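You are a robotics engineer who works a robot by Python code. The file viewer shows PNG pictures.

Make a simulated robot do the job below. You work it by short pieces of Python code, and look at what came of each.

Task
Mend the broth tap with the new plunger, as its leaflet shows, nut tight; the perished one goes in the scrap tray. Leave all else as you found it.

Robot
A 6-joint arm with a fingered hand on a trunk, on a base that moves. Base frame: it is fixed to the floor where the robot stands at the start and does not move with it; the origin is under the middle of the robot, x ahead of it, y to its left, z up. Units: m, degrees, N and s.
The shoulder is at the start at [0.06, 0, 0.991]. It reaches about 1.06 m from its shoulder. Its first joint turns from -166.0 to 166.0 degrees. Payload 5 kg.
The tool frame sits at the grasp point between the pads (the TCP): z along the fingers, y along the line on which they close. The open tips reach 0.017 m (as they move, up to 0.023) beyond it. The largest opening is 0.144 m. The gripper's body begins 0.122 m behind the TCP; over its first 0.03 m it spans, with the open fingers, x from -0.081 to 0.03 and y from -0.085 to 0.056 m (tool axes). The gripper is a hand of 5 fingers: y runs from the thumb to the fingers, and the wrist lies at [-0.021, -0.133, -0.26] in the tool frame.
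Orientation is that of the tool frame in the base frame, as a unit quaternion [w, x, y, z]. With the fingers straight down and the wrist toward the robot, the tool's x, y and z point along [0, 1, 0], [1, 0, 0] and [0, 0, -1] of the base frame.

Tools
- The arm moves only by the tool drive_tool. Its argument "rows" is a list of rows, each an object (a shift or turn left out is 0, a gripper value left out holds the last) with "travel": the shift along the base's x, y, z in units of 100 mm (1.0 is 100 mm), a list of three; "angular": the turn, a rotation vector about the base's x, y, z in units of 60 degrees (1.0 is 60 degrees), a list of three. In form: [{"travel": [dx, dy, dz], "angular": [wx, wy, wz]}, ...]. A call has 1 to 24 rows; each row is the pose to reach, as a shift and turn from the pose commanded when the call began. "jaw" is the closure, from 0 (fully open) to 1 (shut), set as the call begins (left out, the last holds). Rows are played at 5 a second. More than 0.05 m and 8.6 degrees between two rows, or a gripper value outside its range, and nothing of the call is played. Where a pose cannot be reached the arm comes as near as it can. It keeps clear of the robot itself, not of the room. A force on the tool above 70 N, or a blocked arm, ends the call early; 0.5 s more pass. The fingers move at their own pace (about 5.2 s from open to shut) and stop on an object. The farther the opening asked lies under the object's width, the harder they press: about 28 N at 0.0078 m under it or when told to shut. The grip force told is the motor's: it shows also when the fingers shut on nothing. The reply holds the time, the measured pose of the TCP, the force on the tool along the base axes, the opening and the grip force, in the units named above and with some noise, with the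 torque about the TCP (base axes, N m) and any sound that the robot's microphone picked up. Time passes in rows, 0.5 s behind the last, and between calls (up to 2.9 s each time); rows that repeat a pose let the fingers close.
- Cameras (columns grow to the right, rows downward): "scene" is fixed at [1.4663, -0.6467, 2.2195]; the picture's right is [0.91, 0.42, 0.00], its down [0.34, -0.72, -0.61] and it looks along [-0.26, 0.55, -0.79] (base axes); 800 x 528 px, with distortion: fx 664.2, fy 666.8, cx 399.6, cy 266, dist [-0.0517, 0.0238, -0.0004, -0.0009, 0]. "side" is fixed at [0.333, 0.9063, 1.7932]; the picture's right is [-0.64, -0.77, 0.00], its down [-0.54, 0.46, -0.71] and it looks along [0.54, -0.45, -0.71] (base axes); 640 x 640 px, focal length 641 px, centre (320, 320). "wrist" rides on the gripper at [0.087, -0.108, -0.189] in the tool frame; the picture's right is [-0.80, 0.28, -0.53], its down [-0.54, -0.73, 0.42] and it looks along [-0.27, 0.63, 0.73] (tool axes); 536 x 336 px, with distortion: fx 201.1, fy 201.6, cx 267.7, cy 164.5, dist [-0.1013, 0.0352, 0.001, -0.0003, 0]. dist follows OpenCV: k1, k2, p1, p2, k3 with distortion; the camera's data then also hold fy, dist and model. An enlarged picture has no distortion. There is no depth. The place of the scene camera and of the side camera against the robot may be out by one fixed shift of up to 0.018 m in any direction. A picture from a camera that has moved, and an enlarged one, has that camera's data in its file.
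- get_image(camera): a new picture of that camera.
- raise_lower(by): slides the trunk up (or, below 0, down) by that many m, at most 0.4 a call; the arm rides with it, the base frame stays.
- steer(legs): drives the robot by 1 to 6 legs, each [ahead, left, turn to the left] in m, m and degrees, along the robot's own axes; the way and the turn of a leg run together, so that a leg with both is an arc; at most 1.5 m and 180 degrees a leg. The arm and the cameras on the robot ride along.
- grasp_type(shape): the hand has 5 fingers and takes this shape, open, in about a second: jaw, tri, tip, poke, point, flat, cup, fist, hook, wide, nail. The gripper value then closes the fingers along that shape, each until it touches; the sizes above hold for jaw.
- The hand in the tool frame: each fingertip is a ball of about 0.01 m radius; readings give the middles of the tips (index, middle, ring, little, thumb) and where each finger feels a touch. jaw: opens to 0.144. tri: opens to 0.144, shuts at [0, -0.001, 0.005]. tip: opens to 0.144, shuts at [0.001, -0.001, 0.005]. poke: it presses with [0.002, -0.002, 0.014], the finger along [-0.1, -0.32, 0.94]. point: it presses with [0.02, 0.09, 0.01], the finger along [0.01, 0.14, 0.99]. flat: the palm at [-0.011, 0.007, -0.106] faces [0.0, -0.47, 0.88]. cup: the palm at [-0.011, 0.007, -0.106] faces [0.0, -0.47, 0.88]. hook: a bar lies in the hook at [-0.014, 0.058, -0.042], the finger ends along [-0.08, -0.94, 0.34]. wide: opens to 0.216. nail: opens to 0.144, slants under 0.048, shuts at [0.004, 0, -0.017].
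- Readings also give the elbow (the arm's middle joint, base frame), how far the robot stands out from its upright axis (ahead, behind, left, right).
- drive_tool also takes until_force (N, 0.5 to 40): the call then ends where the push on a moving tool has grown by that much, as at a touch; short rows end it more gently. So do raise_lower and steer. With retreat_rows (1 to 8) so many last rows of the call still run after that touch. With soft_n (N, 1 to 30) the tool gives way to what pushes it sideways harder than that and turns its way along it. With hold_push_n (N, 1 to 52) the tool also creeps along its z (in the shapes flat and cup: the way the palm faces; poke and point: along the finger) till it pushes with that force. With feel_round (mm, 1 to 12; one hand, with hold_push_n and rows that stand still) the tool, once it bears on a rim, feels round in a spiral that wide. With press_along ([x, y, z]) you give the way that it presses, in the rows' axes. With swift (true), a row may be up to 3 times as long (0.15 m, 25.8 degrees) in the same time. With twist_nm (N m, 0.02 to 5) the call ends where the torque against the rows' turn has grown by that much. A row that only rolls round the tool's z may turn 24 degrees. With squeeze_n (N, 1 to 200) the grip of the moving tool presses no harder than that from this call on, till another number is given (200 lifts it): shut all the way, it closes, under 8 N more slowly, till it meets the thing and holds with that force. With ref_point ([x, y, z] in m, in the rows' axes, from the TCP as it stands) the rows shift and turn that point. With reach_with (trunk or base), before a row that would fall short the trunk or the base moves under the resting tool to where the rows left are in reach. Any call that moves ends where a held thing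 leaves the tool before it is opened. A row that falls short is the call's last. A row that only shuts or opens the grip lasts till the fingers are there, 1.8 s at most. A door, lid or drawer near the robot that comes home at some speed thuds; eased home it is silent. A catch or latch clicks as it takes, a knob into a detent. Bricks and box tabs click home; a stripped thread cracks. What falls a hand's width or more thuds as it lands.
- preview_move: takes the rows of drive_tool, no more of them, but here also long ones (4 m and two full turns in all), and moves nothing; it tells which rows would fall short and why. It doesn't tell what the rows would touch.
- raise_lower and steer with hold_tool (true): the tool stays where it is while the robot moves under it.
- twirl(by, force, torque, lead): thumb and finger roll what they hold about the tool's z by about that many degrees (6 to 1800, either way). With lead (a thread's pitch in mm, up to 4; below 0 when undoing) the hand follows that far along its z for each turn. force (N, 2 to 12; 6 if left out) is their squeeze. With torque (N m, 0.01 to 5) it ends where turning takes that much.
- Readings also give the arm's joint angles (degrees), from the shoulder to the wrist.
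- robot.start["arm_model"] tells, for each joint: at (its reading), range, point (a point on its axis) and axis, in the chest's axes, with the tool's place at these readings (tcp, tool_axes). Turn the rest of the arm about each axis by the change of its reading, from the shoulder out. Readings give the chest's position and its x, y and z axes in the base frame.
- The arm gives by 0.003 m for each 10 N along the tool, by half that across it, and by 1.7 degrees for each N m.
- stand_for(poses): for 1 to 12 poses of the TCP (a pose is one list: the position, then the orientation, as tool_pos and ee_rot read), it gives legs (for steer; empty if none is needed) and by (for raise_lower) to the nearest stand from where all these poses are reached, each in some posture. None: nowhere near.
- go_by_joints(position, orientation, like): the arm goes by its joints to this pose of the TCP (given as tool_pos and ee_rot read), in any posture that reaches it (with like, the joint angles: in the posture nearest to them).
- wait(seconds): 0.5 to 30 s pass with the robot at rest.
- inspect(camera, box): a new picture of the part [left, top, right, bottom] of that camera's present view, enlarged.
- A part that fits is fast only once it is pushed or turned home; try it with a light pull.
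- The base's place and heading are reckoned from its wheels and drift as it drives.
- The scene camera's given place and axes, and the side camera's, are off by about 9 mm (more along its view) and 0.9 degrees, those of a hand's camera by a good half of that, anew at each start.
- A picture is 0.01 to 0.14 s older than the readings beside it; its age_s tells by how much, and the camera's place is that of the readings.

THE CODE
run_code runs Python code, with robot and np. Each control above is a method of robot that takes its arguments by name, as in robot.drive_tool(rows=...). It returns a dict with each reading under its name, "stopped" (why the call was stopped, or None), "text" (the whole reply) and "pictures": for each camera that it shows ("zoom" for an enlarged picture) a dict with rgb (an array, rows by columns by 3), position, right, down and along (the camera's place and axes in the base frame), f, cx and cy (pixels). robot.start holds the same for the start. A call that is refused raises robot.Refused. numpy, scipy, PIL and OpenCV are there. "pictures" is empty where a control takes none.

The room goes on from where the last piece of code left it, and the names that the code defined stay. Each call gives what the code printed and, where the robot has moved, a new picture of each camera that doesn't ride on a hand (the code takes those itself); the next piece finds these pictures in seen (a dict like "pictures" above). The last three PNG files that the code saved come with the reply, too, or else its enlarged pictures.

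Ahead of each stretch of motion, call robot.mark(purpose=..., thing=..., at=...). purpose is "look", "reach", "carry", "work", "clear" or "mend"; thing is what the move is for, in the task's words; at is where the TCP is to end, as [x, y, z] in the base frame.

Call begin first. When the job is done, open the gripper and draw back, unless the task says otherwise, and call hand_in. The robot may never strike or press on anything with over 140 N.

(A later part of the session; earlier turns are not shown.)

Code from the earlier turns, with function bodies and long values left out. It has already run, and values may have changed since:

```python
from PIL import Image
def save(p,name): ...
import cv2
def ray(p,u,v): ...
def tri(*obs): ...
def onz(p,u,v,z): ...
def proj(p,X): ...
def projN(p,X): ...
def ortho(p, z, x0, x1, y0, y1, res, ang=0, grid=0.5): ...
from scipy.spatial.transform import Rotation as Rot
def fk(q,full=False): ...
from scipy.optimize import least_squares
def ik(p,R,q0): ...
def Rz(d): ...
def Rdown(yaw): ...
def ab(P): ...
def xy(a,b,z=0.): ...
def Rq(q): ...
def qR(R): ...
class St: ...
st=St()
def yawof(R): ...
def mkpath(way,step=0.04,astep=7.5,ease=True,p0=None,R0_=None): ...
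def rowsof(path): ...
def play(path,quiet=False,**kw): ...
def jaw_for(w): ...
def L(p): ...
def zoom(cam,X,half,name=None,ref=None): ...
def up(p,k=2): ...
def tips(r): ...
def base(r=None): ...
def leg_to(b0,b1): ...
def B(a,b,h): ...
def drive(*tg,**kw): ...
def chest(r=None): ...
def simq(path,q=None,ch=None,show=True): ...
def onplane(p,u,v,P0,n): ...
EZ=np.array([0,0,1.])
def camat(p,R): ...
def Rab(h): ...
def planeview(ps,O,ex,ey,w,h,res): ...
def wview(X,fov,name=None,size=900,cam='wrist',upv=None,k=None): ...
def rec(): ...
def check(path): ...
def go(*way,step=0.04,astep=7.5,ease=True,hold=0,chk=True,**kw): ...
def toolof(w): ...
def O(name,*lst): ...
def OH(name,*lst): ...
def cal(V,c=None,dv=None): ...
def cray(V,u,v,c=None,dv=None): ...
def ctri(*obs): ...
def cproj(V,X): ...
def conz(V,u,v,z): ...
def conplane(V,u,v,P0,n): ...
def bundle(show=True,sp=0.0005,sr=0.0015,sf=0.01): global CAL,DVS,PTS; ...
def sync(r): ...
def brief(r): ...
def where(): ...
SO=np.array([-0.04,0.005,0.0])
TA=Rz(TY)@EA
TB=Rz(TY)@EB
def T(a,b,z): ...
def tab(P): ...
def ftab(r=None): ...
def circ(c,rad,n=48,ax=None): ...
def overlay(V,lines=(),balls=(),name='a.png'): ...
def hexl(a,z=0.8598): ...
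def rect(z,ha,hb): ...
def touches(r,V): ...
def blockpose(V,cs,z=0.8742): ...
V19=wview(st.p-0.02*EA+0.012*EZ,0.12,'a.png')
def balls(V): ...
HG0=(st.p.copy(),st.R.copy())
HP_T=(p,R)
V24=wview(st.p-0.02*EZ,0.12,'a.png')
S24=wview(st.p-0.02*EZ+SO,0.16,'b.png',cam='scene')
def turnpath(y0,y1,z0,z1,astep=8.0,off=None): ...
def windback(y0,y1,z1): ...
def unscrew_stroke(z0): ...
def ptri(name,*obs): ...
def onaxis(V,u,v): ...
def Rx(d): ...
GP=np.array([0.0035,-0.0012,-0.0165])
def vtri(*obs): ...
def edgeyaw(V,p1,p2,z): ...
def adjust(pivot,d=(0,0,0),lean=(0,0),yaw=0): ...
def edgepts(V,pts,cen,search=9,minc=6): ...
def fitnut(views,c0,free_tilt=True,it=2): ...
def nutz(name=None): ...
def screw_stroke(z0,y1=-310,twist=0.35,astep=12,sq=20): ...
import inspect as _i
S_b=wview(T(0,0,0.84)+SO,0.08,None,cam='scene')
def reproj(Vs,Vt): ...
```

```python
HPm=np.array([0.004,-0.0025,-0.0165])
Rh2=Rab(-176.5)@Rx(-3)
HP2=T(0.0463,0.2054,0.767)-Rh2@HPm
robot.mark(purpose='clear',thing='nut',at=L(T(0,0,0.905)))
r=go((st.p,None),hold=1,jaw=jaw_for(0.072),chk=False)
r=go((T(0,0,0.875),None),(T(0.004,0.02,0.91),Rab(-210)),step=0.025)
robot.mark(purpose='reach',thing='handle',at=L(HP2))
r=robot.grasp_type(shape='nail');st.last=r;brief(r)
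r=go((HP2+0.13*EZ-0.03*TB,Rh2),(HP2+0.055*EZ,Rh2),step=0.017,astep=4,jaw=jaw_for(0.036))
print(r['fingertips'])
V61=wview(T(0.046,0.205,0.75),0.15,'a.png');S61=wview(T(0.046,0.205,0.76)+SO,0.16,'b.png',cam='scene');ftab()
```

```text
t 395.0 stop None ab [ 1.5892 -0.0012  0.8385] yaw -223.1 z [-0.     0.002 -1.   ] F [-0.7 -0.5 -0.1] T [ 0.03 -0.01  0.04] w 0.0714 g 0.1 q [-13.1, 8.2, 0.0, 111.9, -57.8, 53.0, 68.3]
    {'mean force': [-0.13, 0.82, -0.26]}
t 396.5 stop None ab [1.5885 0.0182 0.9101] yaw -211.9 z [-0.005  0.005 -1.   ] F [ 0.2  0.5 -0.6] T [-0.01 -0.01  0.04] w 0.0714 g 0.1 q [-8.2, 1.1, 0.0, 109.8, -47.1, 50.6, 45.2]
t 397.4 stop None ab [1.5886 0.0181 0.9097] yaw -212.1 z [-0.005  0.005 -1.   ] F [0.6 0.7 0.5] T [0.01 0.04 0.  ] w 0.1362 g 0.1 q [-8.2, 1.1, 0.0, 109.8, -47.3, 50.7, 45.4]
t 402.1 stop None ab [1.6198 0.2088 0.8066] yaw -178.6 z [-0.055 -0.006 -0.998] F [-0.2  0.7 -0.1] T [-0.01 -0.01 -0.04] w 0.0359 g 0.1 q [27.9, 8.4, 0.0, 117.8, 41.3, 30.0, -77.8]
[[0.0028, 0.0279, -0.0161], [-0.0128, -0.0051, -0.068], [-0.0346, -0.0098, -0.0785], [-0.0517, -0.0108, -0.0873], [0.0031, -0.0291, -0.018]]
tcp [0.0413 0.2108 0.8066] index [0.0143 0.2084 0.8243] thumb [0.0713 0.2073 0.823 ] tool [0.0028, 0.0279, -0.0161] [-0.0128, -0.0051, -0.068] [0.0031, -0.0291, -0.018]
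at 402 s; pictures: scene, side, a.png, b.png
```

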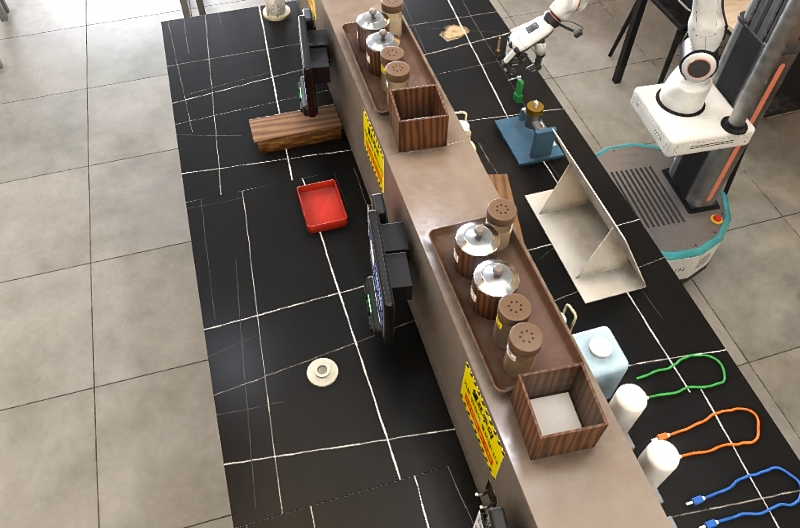

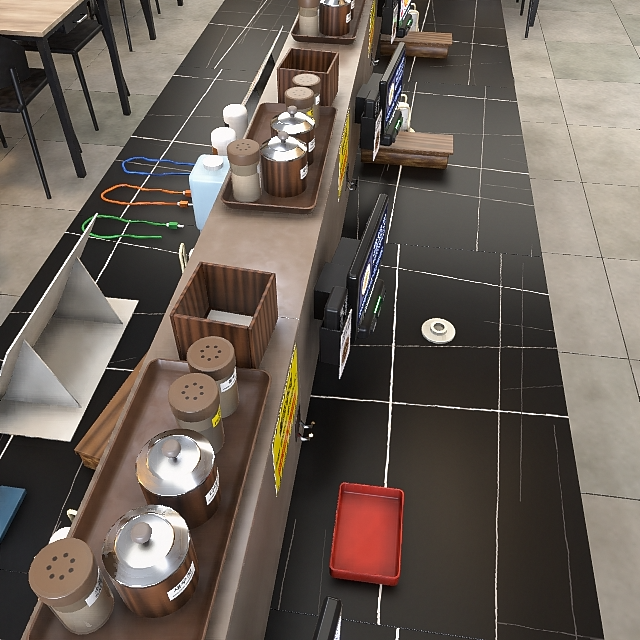

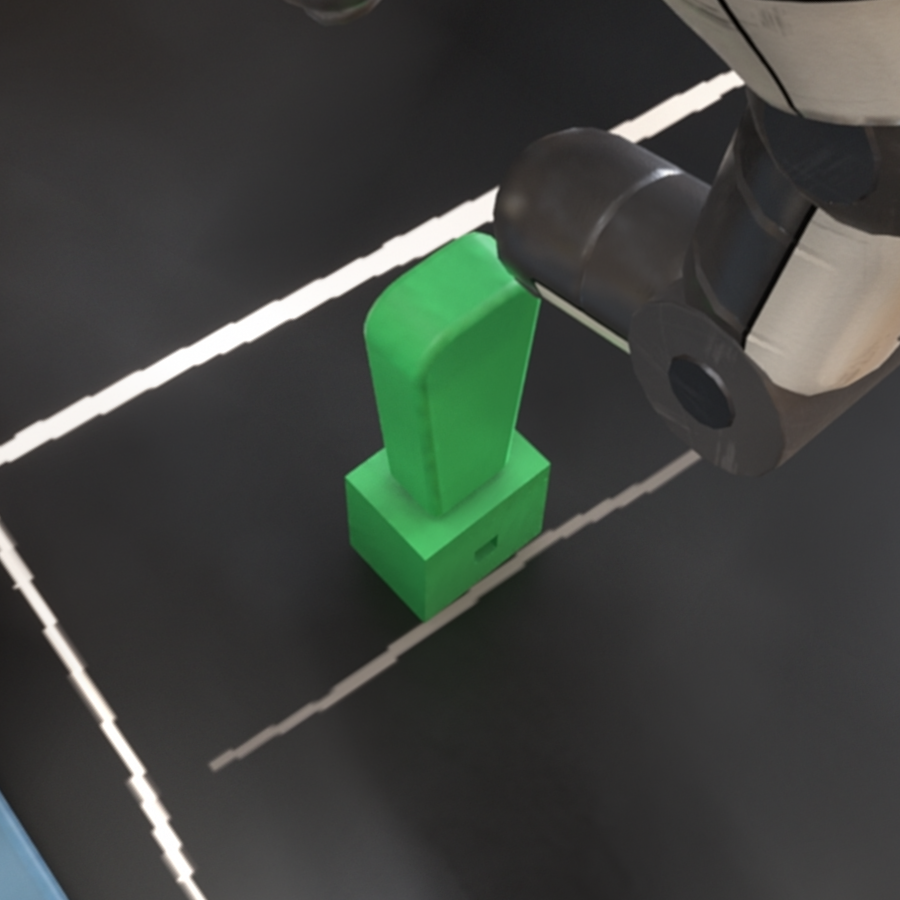

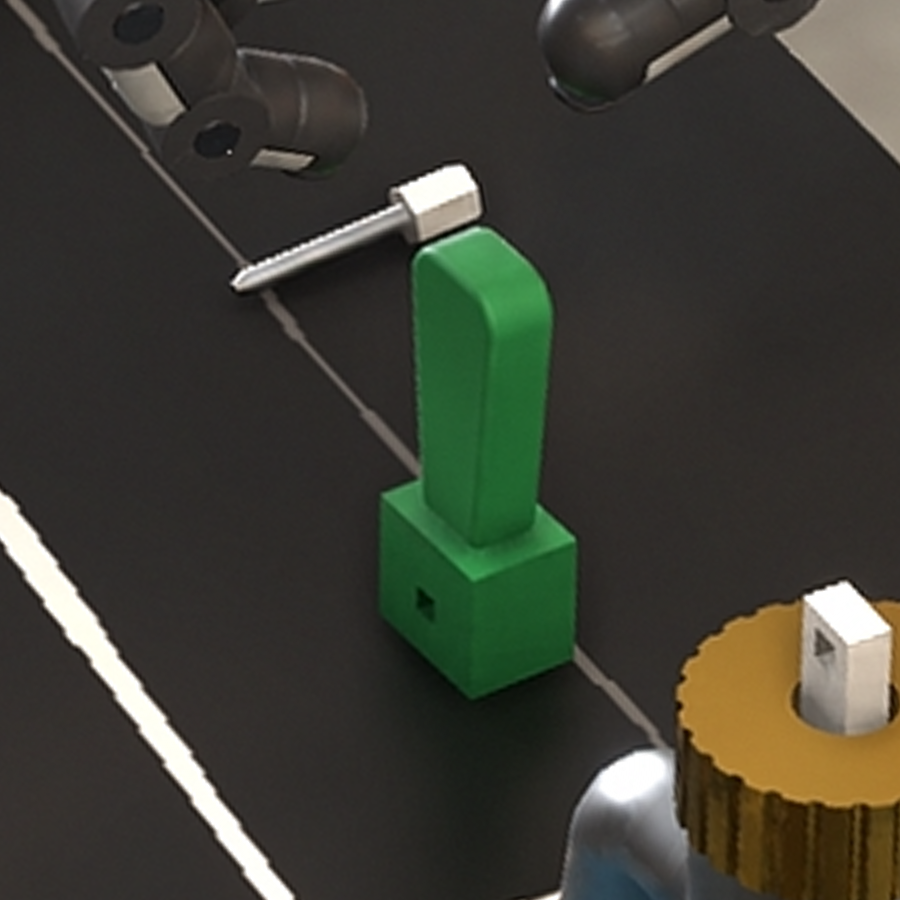

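```python
where();print(tab(st.p))
print('corner top',vtri((V61,424,560),(S61,576,537)),'far corner top',vtri((V61,346,477),(S61,474,579)))
blockpose(V61,[(550,463),(424,560),(346,477)],0.725)
blockpose(S61,[(381,493),(474,579),(576,537)],0.726)
```

```text
true ab [1.6195 0.2102 0.8066] cmd [1.6211 0.2088 0.8057] err mm [-1.6  1.4  1. ] rot err [-0.2   0.2  -2.04]
[0.0429 0.2093 0.8057]
corner top (array([0.0588, 0.1917, 0.725 ]), array([0.7242, 0.7259])) far corner top (array([0.0369, 0.1901, 0.7251]), array([0.7246, 0.7256]))
turn 4.4 -176.1 centre [0.0469 0.2059 0.725 ] size 0.030517620011449156 0.022123109414449116
turn 4.9 4.9 centre [0.0464 0.2057 0.726 ] size 0.03015703963769156 0.022167115661485264
at 402 s; pictures: none, as the robot has not moved
```

```python
HP2=T(0.0467,0.2057,0.767)-Rh2@HPm
robot.mark(purpose='reach',thing='handle',at=L(HP2))
r=go((HP2,Rh2),step=0.015)
where();ftab()
```

```text
t 403.6 stop None ab [1.6208 0.2095 0.7501] yaw -178.6 z [-0.055 -0.006 -0.998] F [ 0.7 -0.2  0.3] T [0.01 0.01 0.  ] w 0.0359 g 0.0 q [27.9, 13.7, 0.0, 120.4, 57.5, 25.0, -92.7]
true ab [1.6212 0.2094 0.7495] cmd [1.6215 0.2091 0.7507] err mm [-0.3  0.2 -1.2] rot err [-0.16  0.14 -2.02]
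tcp [0.0429 0.2099 0.7495] index [0.0159 0.2075 0.7671] thumb [0.0729 0.2064 0.7659] tool [0.0028, 0.0279, -0.0161] [-0.0128, -0.0051, -0.068] [0.0031, -0.0291, -0.018]
at 404 s; pictures: scene, side
```

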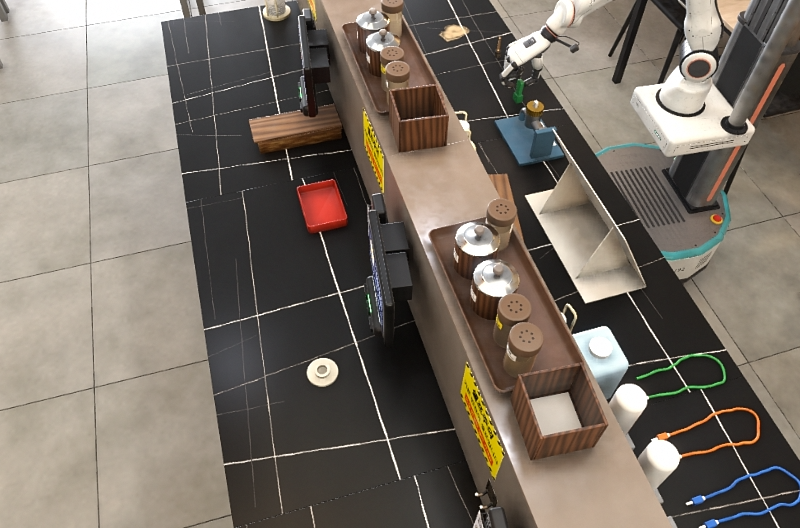

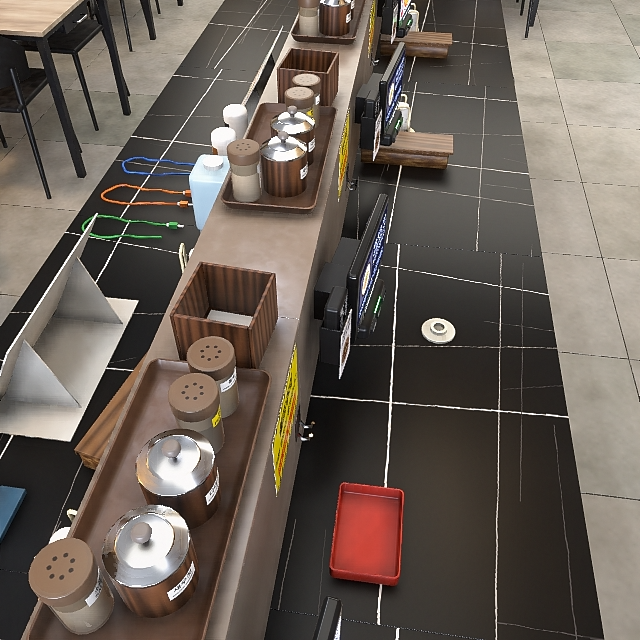

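```python
st.R=Rz(-2.03)@st.R
r=go((HP2+0.0005*TA-0.0005*TB,Rab(-177.5)@Rx(-3)),hold=3,jaw=1.0,squeeze_n=12,chk=False)
where();ftab()
V62=wview(T(0.046,0.205,0.745),0.14,'a.png');S62=wview(T(0.046,0.205,0.76)+SO,0.16,'b.png',cam='scene')
```

```text
t 404.8 stop None ab [1.6212 0.2085 0.752 ] yaw -177.7 z [-0.054 -0.008 -0.999] F [ 0.6  0.1 -0.6] T [ 0.    0.   -0.03] w 0.0116 g 1.2 q [28.1, 13.8, 0.0, 120.1, 57.0, 25.9, -93.6]
    {'mean force': [0.02, -0.12, 0.23], 'touch': [[0.0037, 0.0047, -0.0161], None, None, None, [0.0034, -0.0095, -0.016]]}
true ab [1.6199 0.2089 0.7522] cmd [1.622  0.2087 0.7507] err mm [-2.2  0.2  1.6] rot err [-0.13  0.15 -0.  ]
tcp [0.0416 0.2094 0.7522] index [0.0286 0.2053 0.768 ] thumb [0.0619 0.2069 0.7692] tool [0.0041, 0.0139, -0.015] [-0.0119, -0.0045, -0.0662] [0.0026, -0.0193, -0.0181]
at 405 s; pictures: scene, side, a.png, b.png
```

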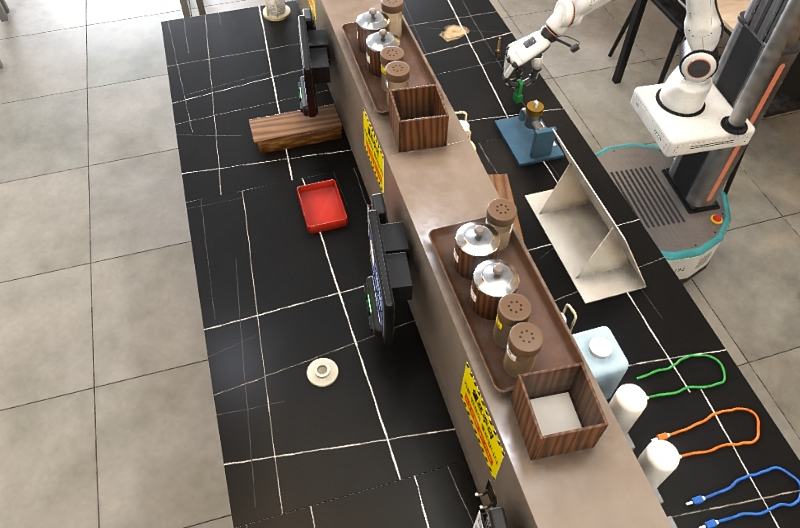

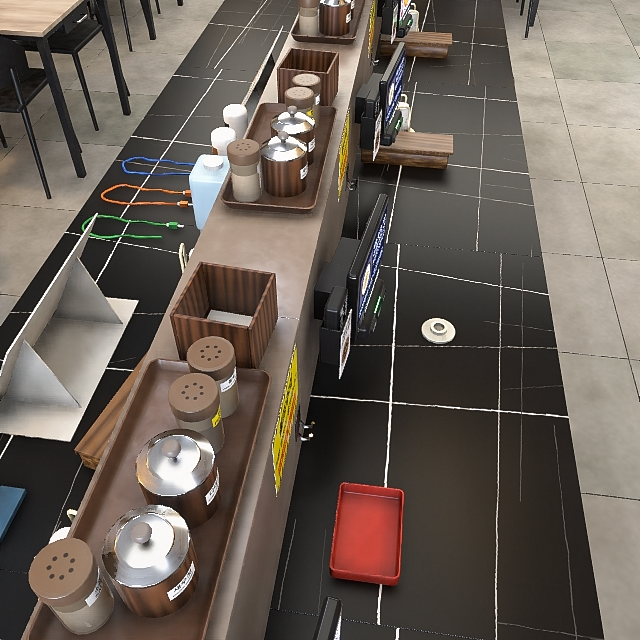

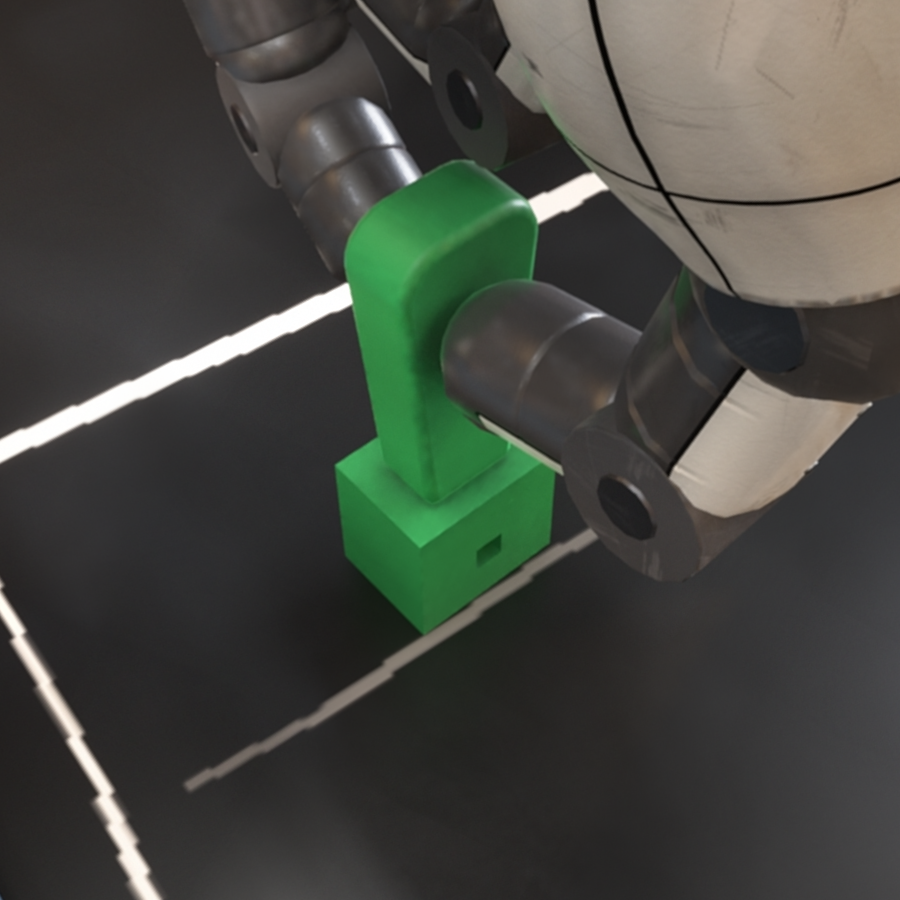

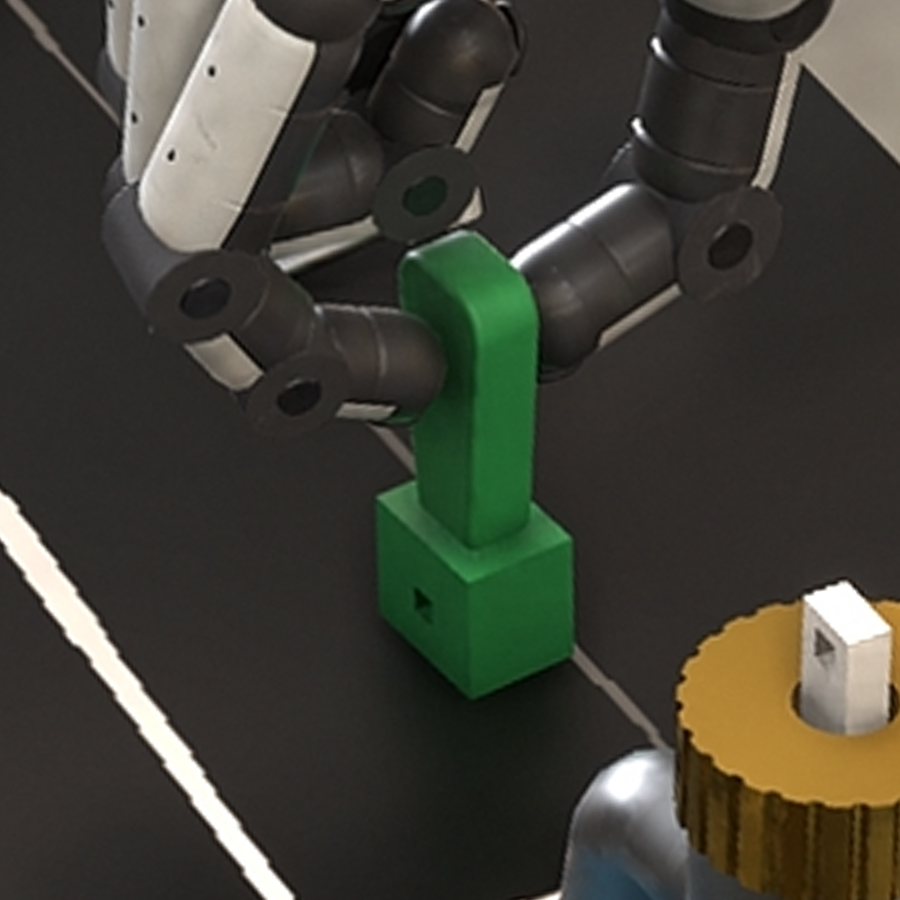

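```python
for V,cs in ((S_b,[(341,88),(422,172),(503,143),(416,58)]),):
    P=[tab(conz(V,*c,0.866)) for c in cs];print(np.round(P,4),np.mean(P,0),edgeyaw(V,cs[1],cs[0],0.866),edgeyaw(V,cs[2],cs[3],0.866))
p0,R0h=where()
hb=R0h.T@(T(0.0467,0.2057,0.698)-p0)   # block bottom centre in tool frame
Rh3=Rab(-181.5)@Rx(-3)
HG1=T(0,0,0.875)-Rh3@hb
robot.mark(purpose='carry',thing='handle',at=L(HG1-0.03*EZ))
p=st.p.copy()
path=[(p,st.R)]*2+mkpath([(p+0.02*EZ,None)],step=0.01,ease=False)+mkpath([(p+0.13*EZ-0.01*TB,None),(HG1+0.02*EZ+0.12*TB+0.025*TA,Rh3),(HG1+0.015*EZ+0.015*TB,Rh3),(HG1,Rh3)],step=0.028,p0=p+0.02*EZ)
print(check(path))
r=play(path)
where();ftab()
V63=wview(T(0,0,0.875),0.09,'a.png');S63=wview(T(0,0,0.895)+SO,0.12,'b.png',cam='scene')
```

```text
[[-0.0056  0.0048  0.866 ]
 [-0.0056 -0.0092  0.866 ]
 [ 0.0027 -0.0093  0.866 ]
 [ 0.0024  0.0051  0.866 ]] [-0.0015 -0.0022  0.866 ] (np.float64(-0.1), np.float64(0.014)) (np.float64(1.3), np.float64(0.0144))
true ab [1.6199 0.2089 0.7522] cmd [1.622  0.2087 0.7507] err mm [-2.2  0.2  1.6] rot err [-0.13  0.15 -0.  ]
(True, 'every row is in reach')
t 409.5 stop None ab [1.5802 0.0025 0.9293] yaw -181.0 z [-0.052 -0.005 -0.999] F [-0.6 -0.1 -1.4] T [-0.01  0.01 -0.04] w 0.0076 g 12.2 q [-0.7, -1.8, 0.0, 111.1, -9.2, 35.6, -8.4]
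    {'touch': [[0.004, 0.0055, -0.0142], None, None, None, [0.0035, -0.0092, -0.0156]]}
true ab [1.579  0.0021 0.9309] cmd [1.5816 0.0017 0.9292] err mm [-2.6  0.4  1.7] rot err [-0.32 -0.01  0.52]
tcp [-0.0076  0.0045  0.9309] index [-0.0185 -0.      0.9476] thumb [0.0107 0.0003 0.9468] tool [0.0052, 0.0115, -0.0161] [-0.0126, -0.0022, -0.0842] [0.0032, -0.0176, -0.0169]
at 410 s; pictures: scene, side, a.png, b.png
```

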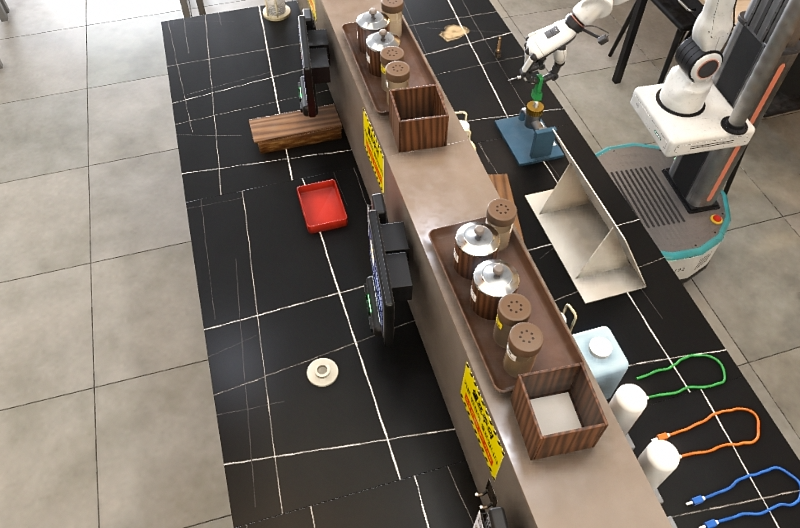

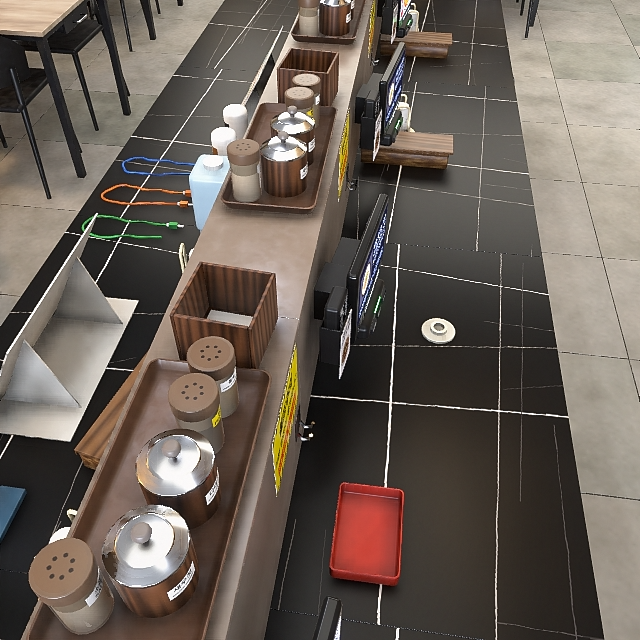

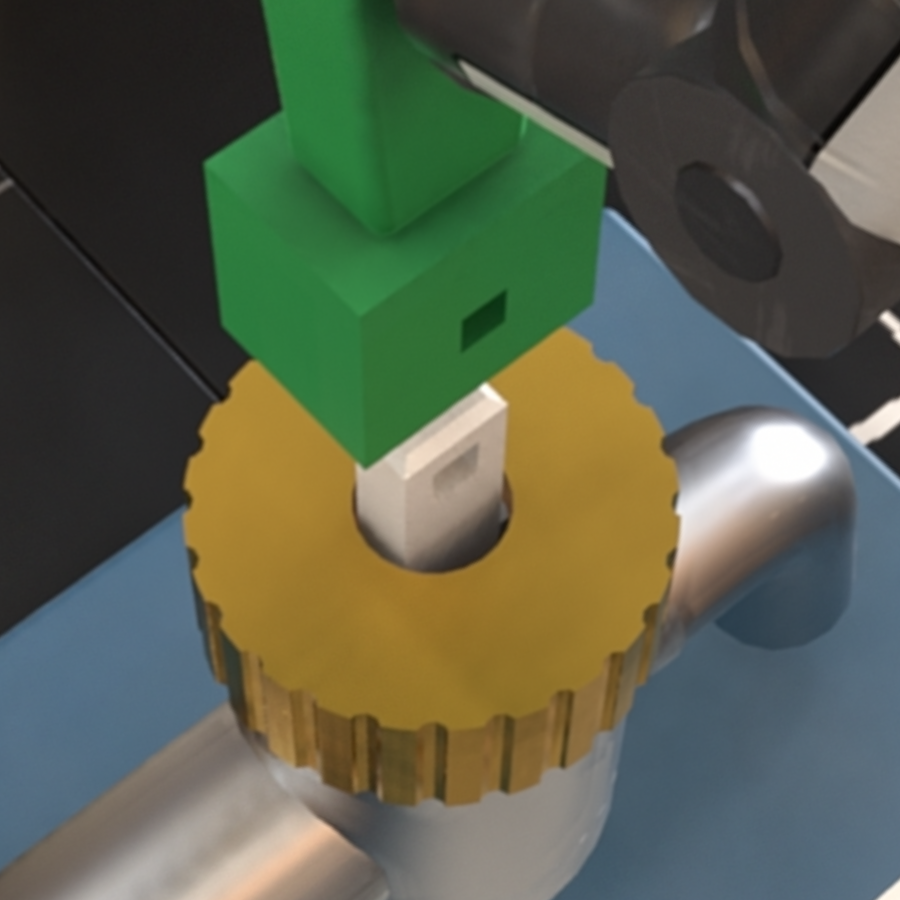

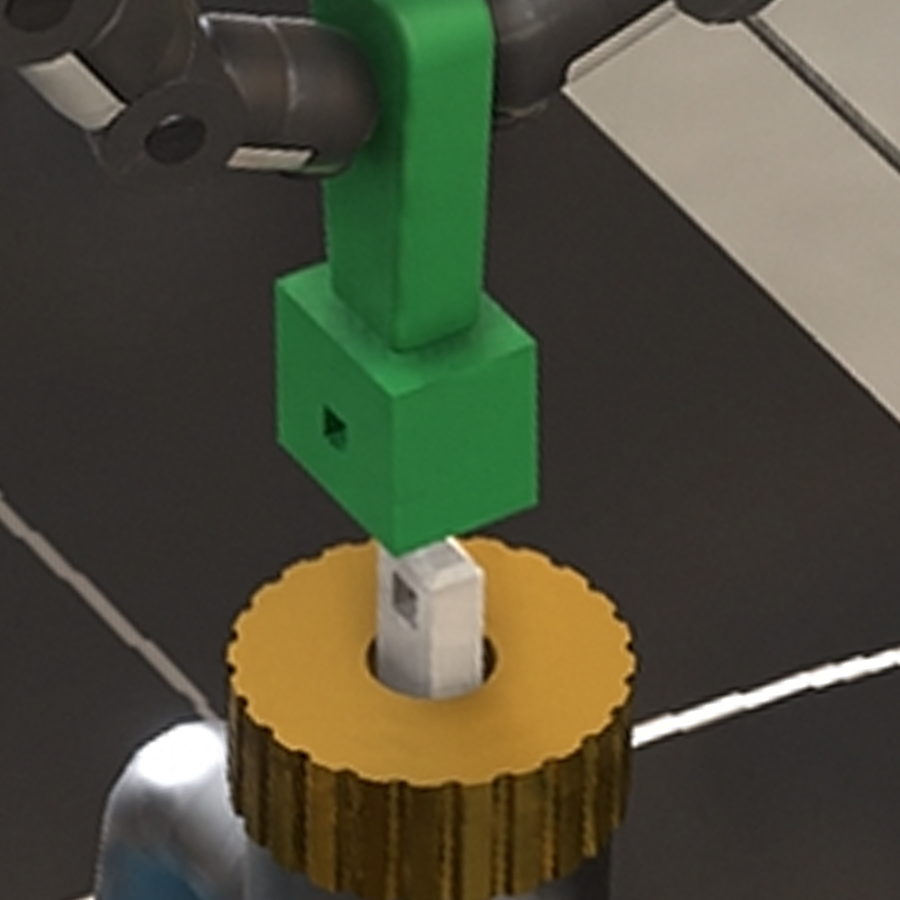

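```python
A1=vtri((V63,365,470),(S63,538,502));A2=vtri((V63,222,326),(S63,397,556))
B1=vtri((V63,362,315),(S63,537,342));B2=vtri((V63,204,165),(S63,394,395))
print('bottom +a',A1,'-a',A2);print('top +a',B1,'-a',B2)
print('yaw',edgeyaw(V63,(365,470),(594,301),A1[1][0]),edgeyaw(V63,(365,470),(222,326),A1[1][0]),edgeyaw(S63,(397,556),(278,441),A1[1][1]),edgeyaw(S63,(397,556),(538,502),A1[1][1]))
print('bottom centre',vtri((V63,(222+594)/2,(326+301)/2),(S63,(278+538)/2,(441+502)/2)))
print('top centre',vtri((V63,(204+608)/2,(165+145)/2),(S63,(276+537)/2,(281+342)/2)))
print('stem centre',vtri((V63,(356+508)/2,410),(S63,(377+484)/2,550)),'stem corner',vtri((V63,405,479),(S63,484,573)))
print('stem yaw',edgeyaw(V63,(405,479),(508,405),0.862))
print('nut',vtri((V63,432,508),(S63,432,660)))
def fitblock(obs,x0):
    def pts(x,s):
        R=Rot.from_rotvec(x[3]*TA+x[4]*TB+x[5]*EZ).as_matrix()
        return T(*x[:3])+R@(s[0]*0.011*TA+s[1]*0.015*TB+s[2]*0.0273*EZ)
    def f(x):
        return np.concatenate([(cproj(V,pts(x,s)+(x[6]*EZ if V['cam']=='scene' else 0))-np.array(uv)) for V,s,uv in obs])
    s=least_squares(f,np.r_[x0,0,0,0,0],x_scale=[.001]*3+[.02]*3+[.001]);x=s.x
    print('bottom',x[:3].round(4),'lean a,b',np.degrees([x[4],-x[3]]).round(1),'yaw',np.degrees(x[5]).round(1),'dz scene',x[6].round(4),'rms',np.sqrt(np.mean(s.fun**2)).round(1));return x
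x=fitblock([(V63,(1,-1,0),(365,470)),(V63,(-1,-1,0),(222,326)),(V63,(1,1,0),(594,301)),(V63,(1,-1,1),(362,315)),(V63,(-1,-1,1),(204,165)),
 (S63,(1,-1,0),(538,502)),(S63,(-1,-1,0),(397,556)),(S63,(-1,1,0),(278,441)),(S63,(1,-1,1),(537,342)),(S63,(-1,-1,1),(394,395)),(S63,(-1,1,1),(276,281))],[0,0,0.875])
```

```text
bottom +a (array([ 0.0073, -0.0153,  0.8799]), array([0.8798, 0.8801])) -a (array([-0.015 , -0.0156,  0.8797]), array([0.8795, 0.88  ]))
top +a (array([ 0.0071, -0.015 ,  0.9072]), array([0.9074, 0.9071])) -a (array([-0.0154, -0.0154,  0.9069]), array([0.9065, 0.9073]))
yaw (np.float64(0.4), np.float64(0.0304)) (np.float64(1.1), np.float64(0.0221)) (np.float64(1.8), np.float64(0.0297)) (np.float64(0.8), np.float64(0.0223))
bottom centre (array([-0.004 , -0.0003,  0.8796]), array([0.8795, 0.8797]))
top centre (array([-0.0044, -0.0002,  0.9067]), array([0.9064, 0.907 ]))
stem centre (array([-0.0003, -0.0001,  0.8648]), array([0.865 , 0.8646])) stem corner (array([ 0.0038, -0.0073,  0.8639]), array([0.864 , 0.8638]))
stem yaw (np.float64(-0.6), np.float64(0.0142))
nut (array([ 0.    , -0.0001,  0.8446]), array([0.8439, 0.8454]))
bottom [-0.004  -0.0003  0.8795] lean a,b [-0.8  0.3] yaw 0.9 dz scene 0.0003 rms 1.4
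at 410 s; pictures: none, as the robot has not moved
```

```python
p,R=adjust(x[:3],d=(0.0028,0.0002,-0.008),lean=(-0.8,0.3),yaw=-1.0)
r=go((p,R),step=0.004)
where()
V64=wview(T(0,0,0.87),0.09,'a.png');S64=wview(T(0,0,0.885)+SO,0.12,'b.png',cam='scene')
```

```text
t 410.6 stop None ab [1.5849 0.0016 0.9231] yaw -182.2 z [-0.068 -0.003 -0.998] F [ 0.8 -0.  -0.3] T [ 0.02 -0.05  0.  ] w 0.0076 g 12.0 q [-1.2, -2.7, 0.0, 113.5, -11.0, 32.9, -4.4]
    {'touch': [[0.0031, 0.0045, -0.0145], None, None, None, [0.0032, -0.009, -0.0157]]}
true ab [1.5828 0.002  0.9221] cmd [1.5851 0.0018 0.9212] err mm [-2.4  0.2  0.9] rot err [-0.33  0.03  0.53]
at 411 s; pictures: scene, side, a.png, b.png
```

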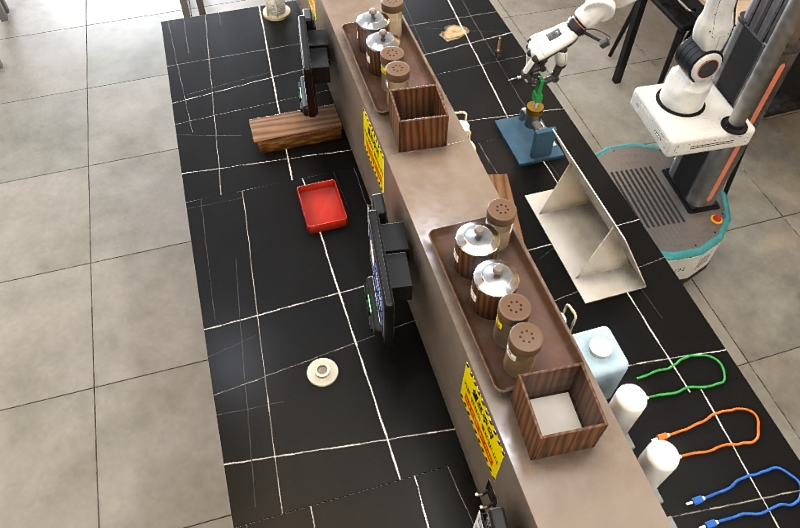

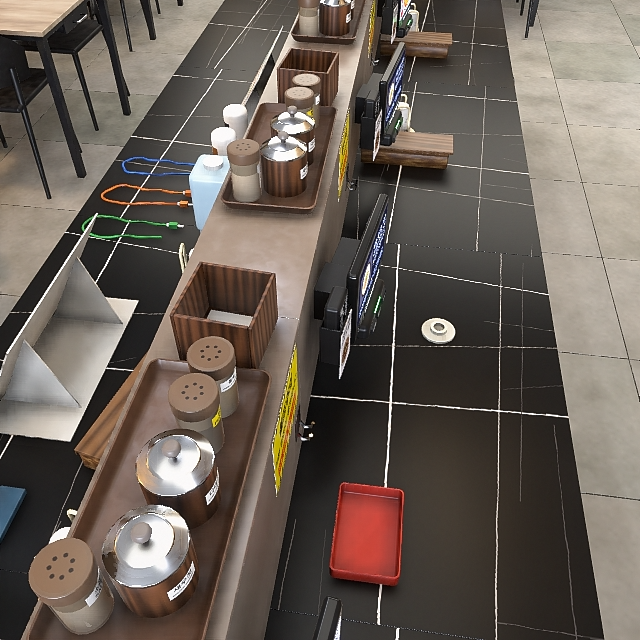

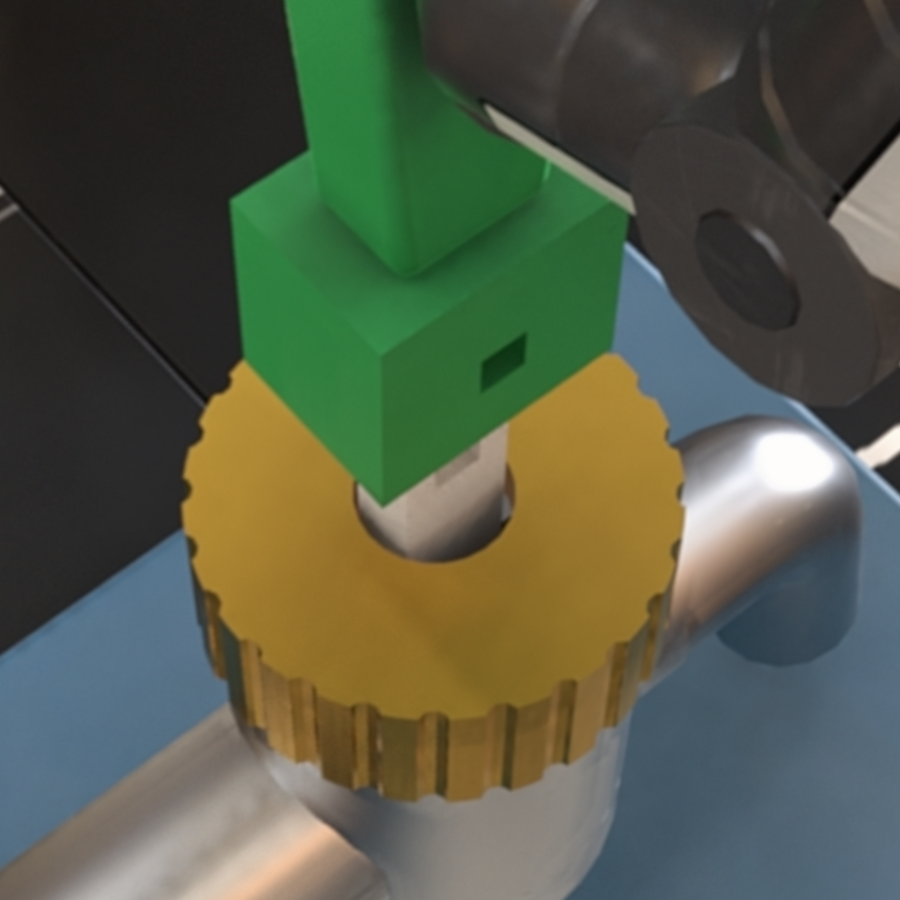

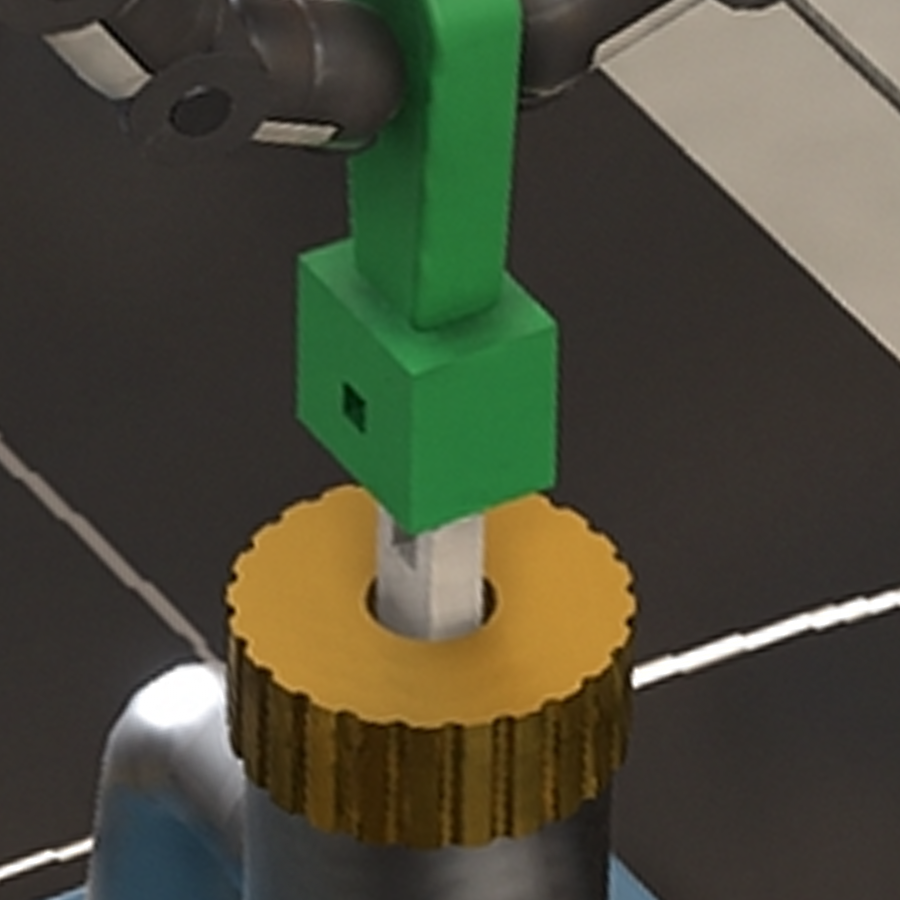

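```python
x=fitblock([(V64,(1,-1,0),(384,508)),(V64,(-1,-1,0),(243,357)),(V64,(1,1,0),(613,349)),(V64,(1,-1,1),(383,355)),(V64,(-1,-1,1),(229,201)),
 (S64,(1,-1,0),(555,485)),(S64,(-1,-1,0),(411,534)),(S64,(-1,1,0),(296,418)),(S64,(1,-1,1),(557,322)),(S64,(-1,-1,1),(412,374)),(S64,(-1,1,1),(298,258))],[0,0,0.875])
assert np.hypot(x[0],x[1])<0.0016
p,R=adjust(x[:3],d=(-0.0003-x[0],-0.0001-x[1],-0.002),lean=np.degrees([x[4],-x[3]])*0.7)
r=go((p,R),(p-0.028*EZ,R),step=0.003,ease=False,until_force=3)
where();ftab()
V65=wview(T(0,0,0.86),0.09,'a.png');S65=wview(T(0,0,0.875)+SO,0.12,'b.png',cam='scene')
```

```text
bottom [-0.0012 -0.0003  0.8704] lean a,b [0.3 0.3] yaw -0.4 dz scene 0.0016 rms 2.2
t 413.4 stop stopped in row 11: the force on the tool changed by as much as was asked; the commanded pose now lies on the row's line, as far along as the tool got ab [1.586  0.0036 0.8957] yaw -182.7 z [-0.066  0.007 -0.998] F [0.4 1.  1.2] T [-0.01 -0.03  0.05] w 0.0078 g 12.4 q [-1.6, -1.6, 0.0, 116.0, -12.5, 28.9, -0.7]
    {'touch': [[0.003, 0.0047, -0.0149], None, None, None, [0.0031, -0.0092, -0.0159]], 'stopped in row 11': "the force on the tool changed by as much as was asked; the commanded pose now lies on the row's line, as far along as the tool got"}
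true ab [1.5853 0.0024 0.896 ] cmd [1.586  0.0036 0.8957] err mm [-0.7 -1.2  0.3] rot err [ 0.14 -0.16  0.21]
tcp [-0.0012  0.0045  0.896 ] index [-0.0121  0.0001  0.9127] thumb [ 0.0171 -0.0004  0.9117] tool [0.0052, 0.0115, -0.0161] [-0.0126, -0.0022, -0.0842] [0.0032, -0.0176, -0.0169]
at 413 s; pictures: scene, side, a.png, b.png
```

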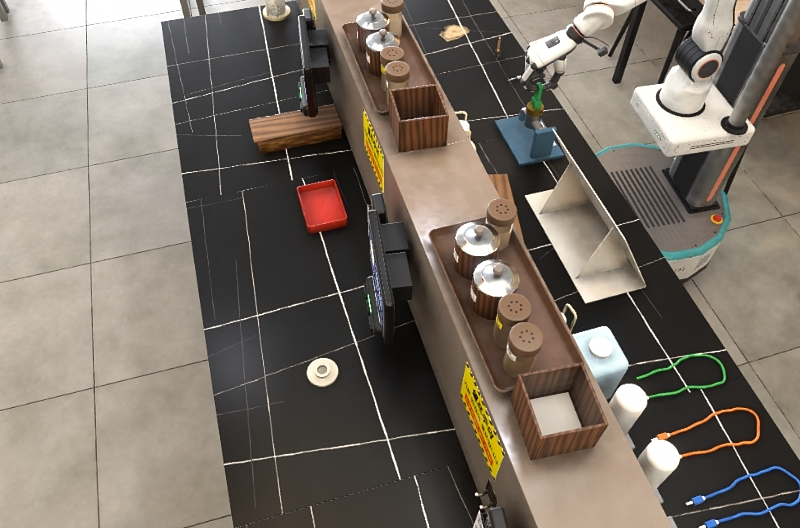

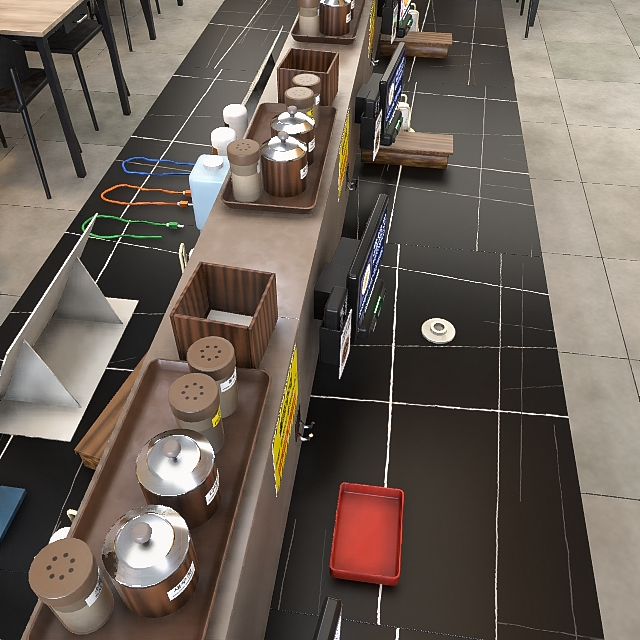

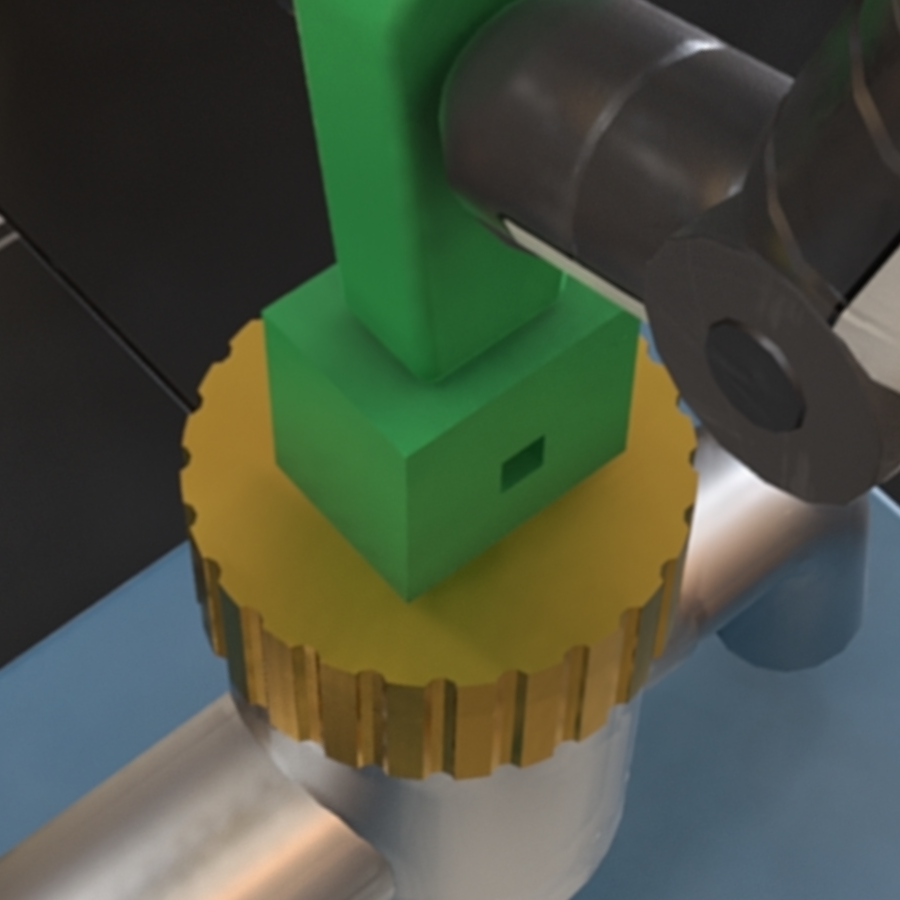

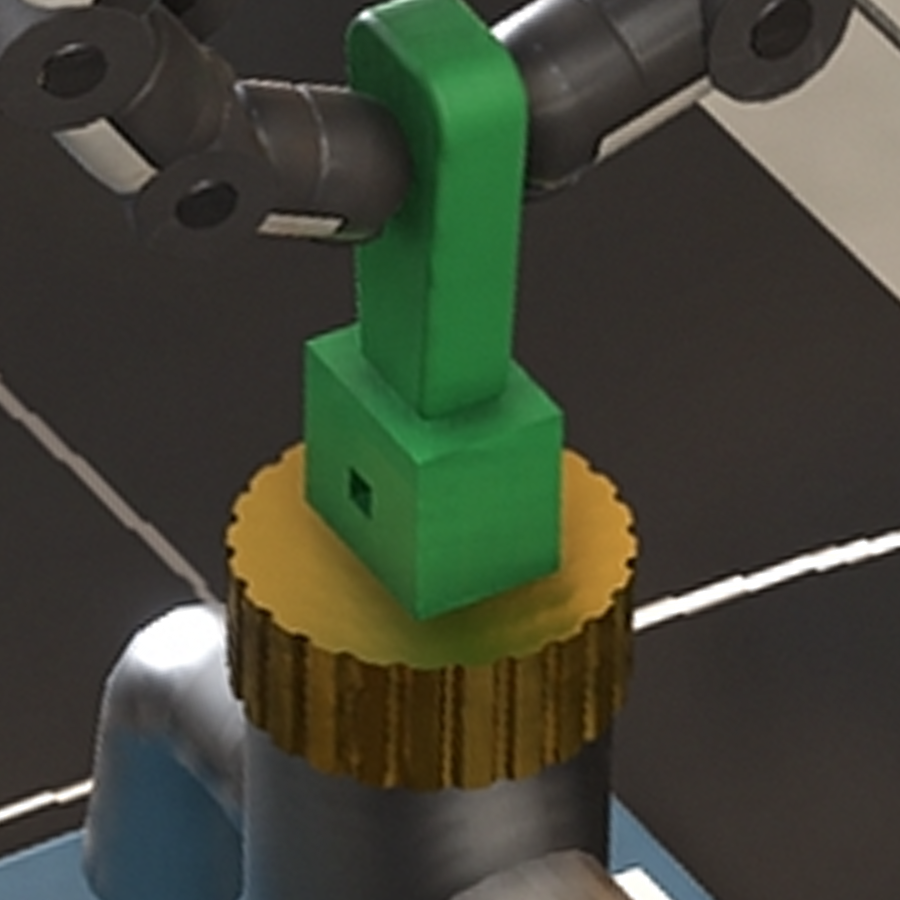

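```python
st.p[:2]=p[:2];st.R=R.copy()
x=fitblock([(V65,(1,-1,0),(409,601)),(V65,(-1,-1,0),(275,462)),(V65,(1,1,0),(626,448)),(V65,(1,-1,1),(407,457)),(V65,(-1,-1,1),(263,312)),
 (S65,(1,-1,0),(560,569)),(S65,(-1,-1,0),(419,619)),(S65,(-1,1,0),(304,500)),(S65,(1,-1,1),(564,414)),(S65,(-1,-1,1),(420,463)),(S65,(-1,1,1),(305,344))],[0,0,0.85])
print('hole',tab(conplane(V65,523,465,T(0.011,0,0.86),TA)),tab(conplane(S65,361,492,T(-0.011,0,0.86),TA)))
S66=wview(xy(1.66,0.319,0.705)+SO,0.09,'a.png',cam='scene')
save(V19,'b.png')
Image.fromarray(np.vstack([np.hstack([cv2.resize(globals()[k]['rgb'],(600,600)) for k in row]) for row in (('V15','V16','V17'),('S16','S17','V18'))])).save('c.png')
for k in('V14','V15','V16','V17','V18','V19'):
    V=globals()[k];print(k,tab(V['tp']),ab(V['tR'][:,0]),V['tips'][[0,4]].tolist(),tab(V['tp']+V['tR']@V['tips'][[0,4]].mean(0)))
```

```text
bottom [0.0008 0.001  0.8432] lean a,b [-0.  -0.5] yaw -0.6 dz scene 0.0023 rms 1.8
hole [0.011  0.002  0.8521] [-0.011   0.0002  0.8583]
V14 [0.0223 0.0018 0.842 ] [-0.9932 -0.1167  0.0026] [[0.0032, 0.0228, -0.017], [0.003, -0.0235, -0.0179]] [0.0193 0.0012 0.8594]
V15 [0.0243 0.0038 0.844 ] [-0.9931 -0.117   0.004 ] [[0.0056, 0.0114, -0.016], [0.0027, -0.0165, -0.0186]] [0.0204 0.001  0.8613]
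V16 [0.0397 0.0059 0.844 ] [-0.9933 -0.1156  0.0057] [[0.0056, 0.0114, -0.016], [0.0029, -0.0149, -0.0181]] [0.0357 0.0039 0.8611]
V17 [0.0802 0.0089 0.8449] [-0.9929 -0.1186  0.0087] [[0.0056, 0.0114, -0.016], [0.0029, -0.0149, -0.0181]] [0.0763 0.0068 0.862 ]
V18 [0.1071 0.3191 0.695 ] [-1.      0.0049  0.0017] [[0.0044, 0.0112, -0.0154], [0.0029, -0.0143, -0.0175]] [0.1034 0.3178 0.7115]
V19 [0.107  0.3191 0.695 ] [-1.      0.0047  0.0014] [[0.0026, 0.0287, -0.0149], [0.004, -0.0283, -0.0187]] [0.1038 0.3195 0.7118]
at 413 s; pictures: a.png, b.png, c.png
```

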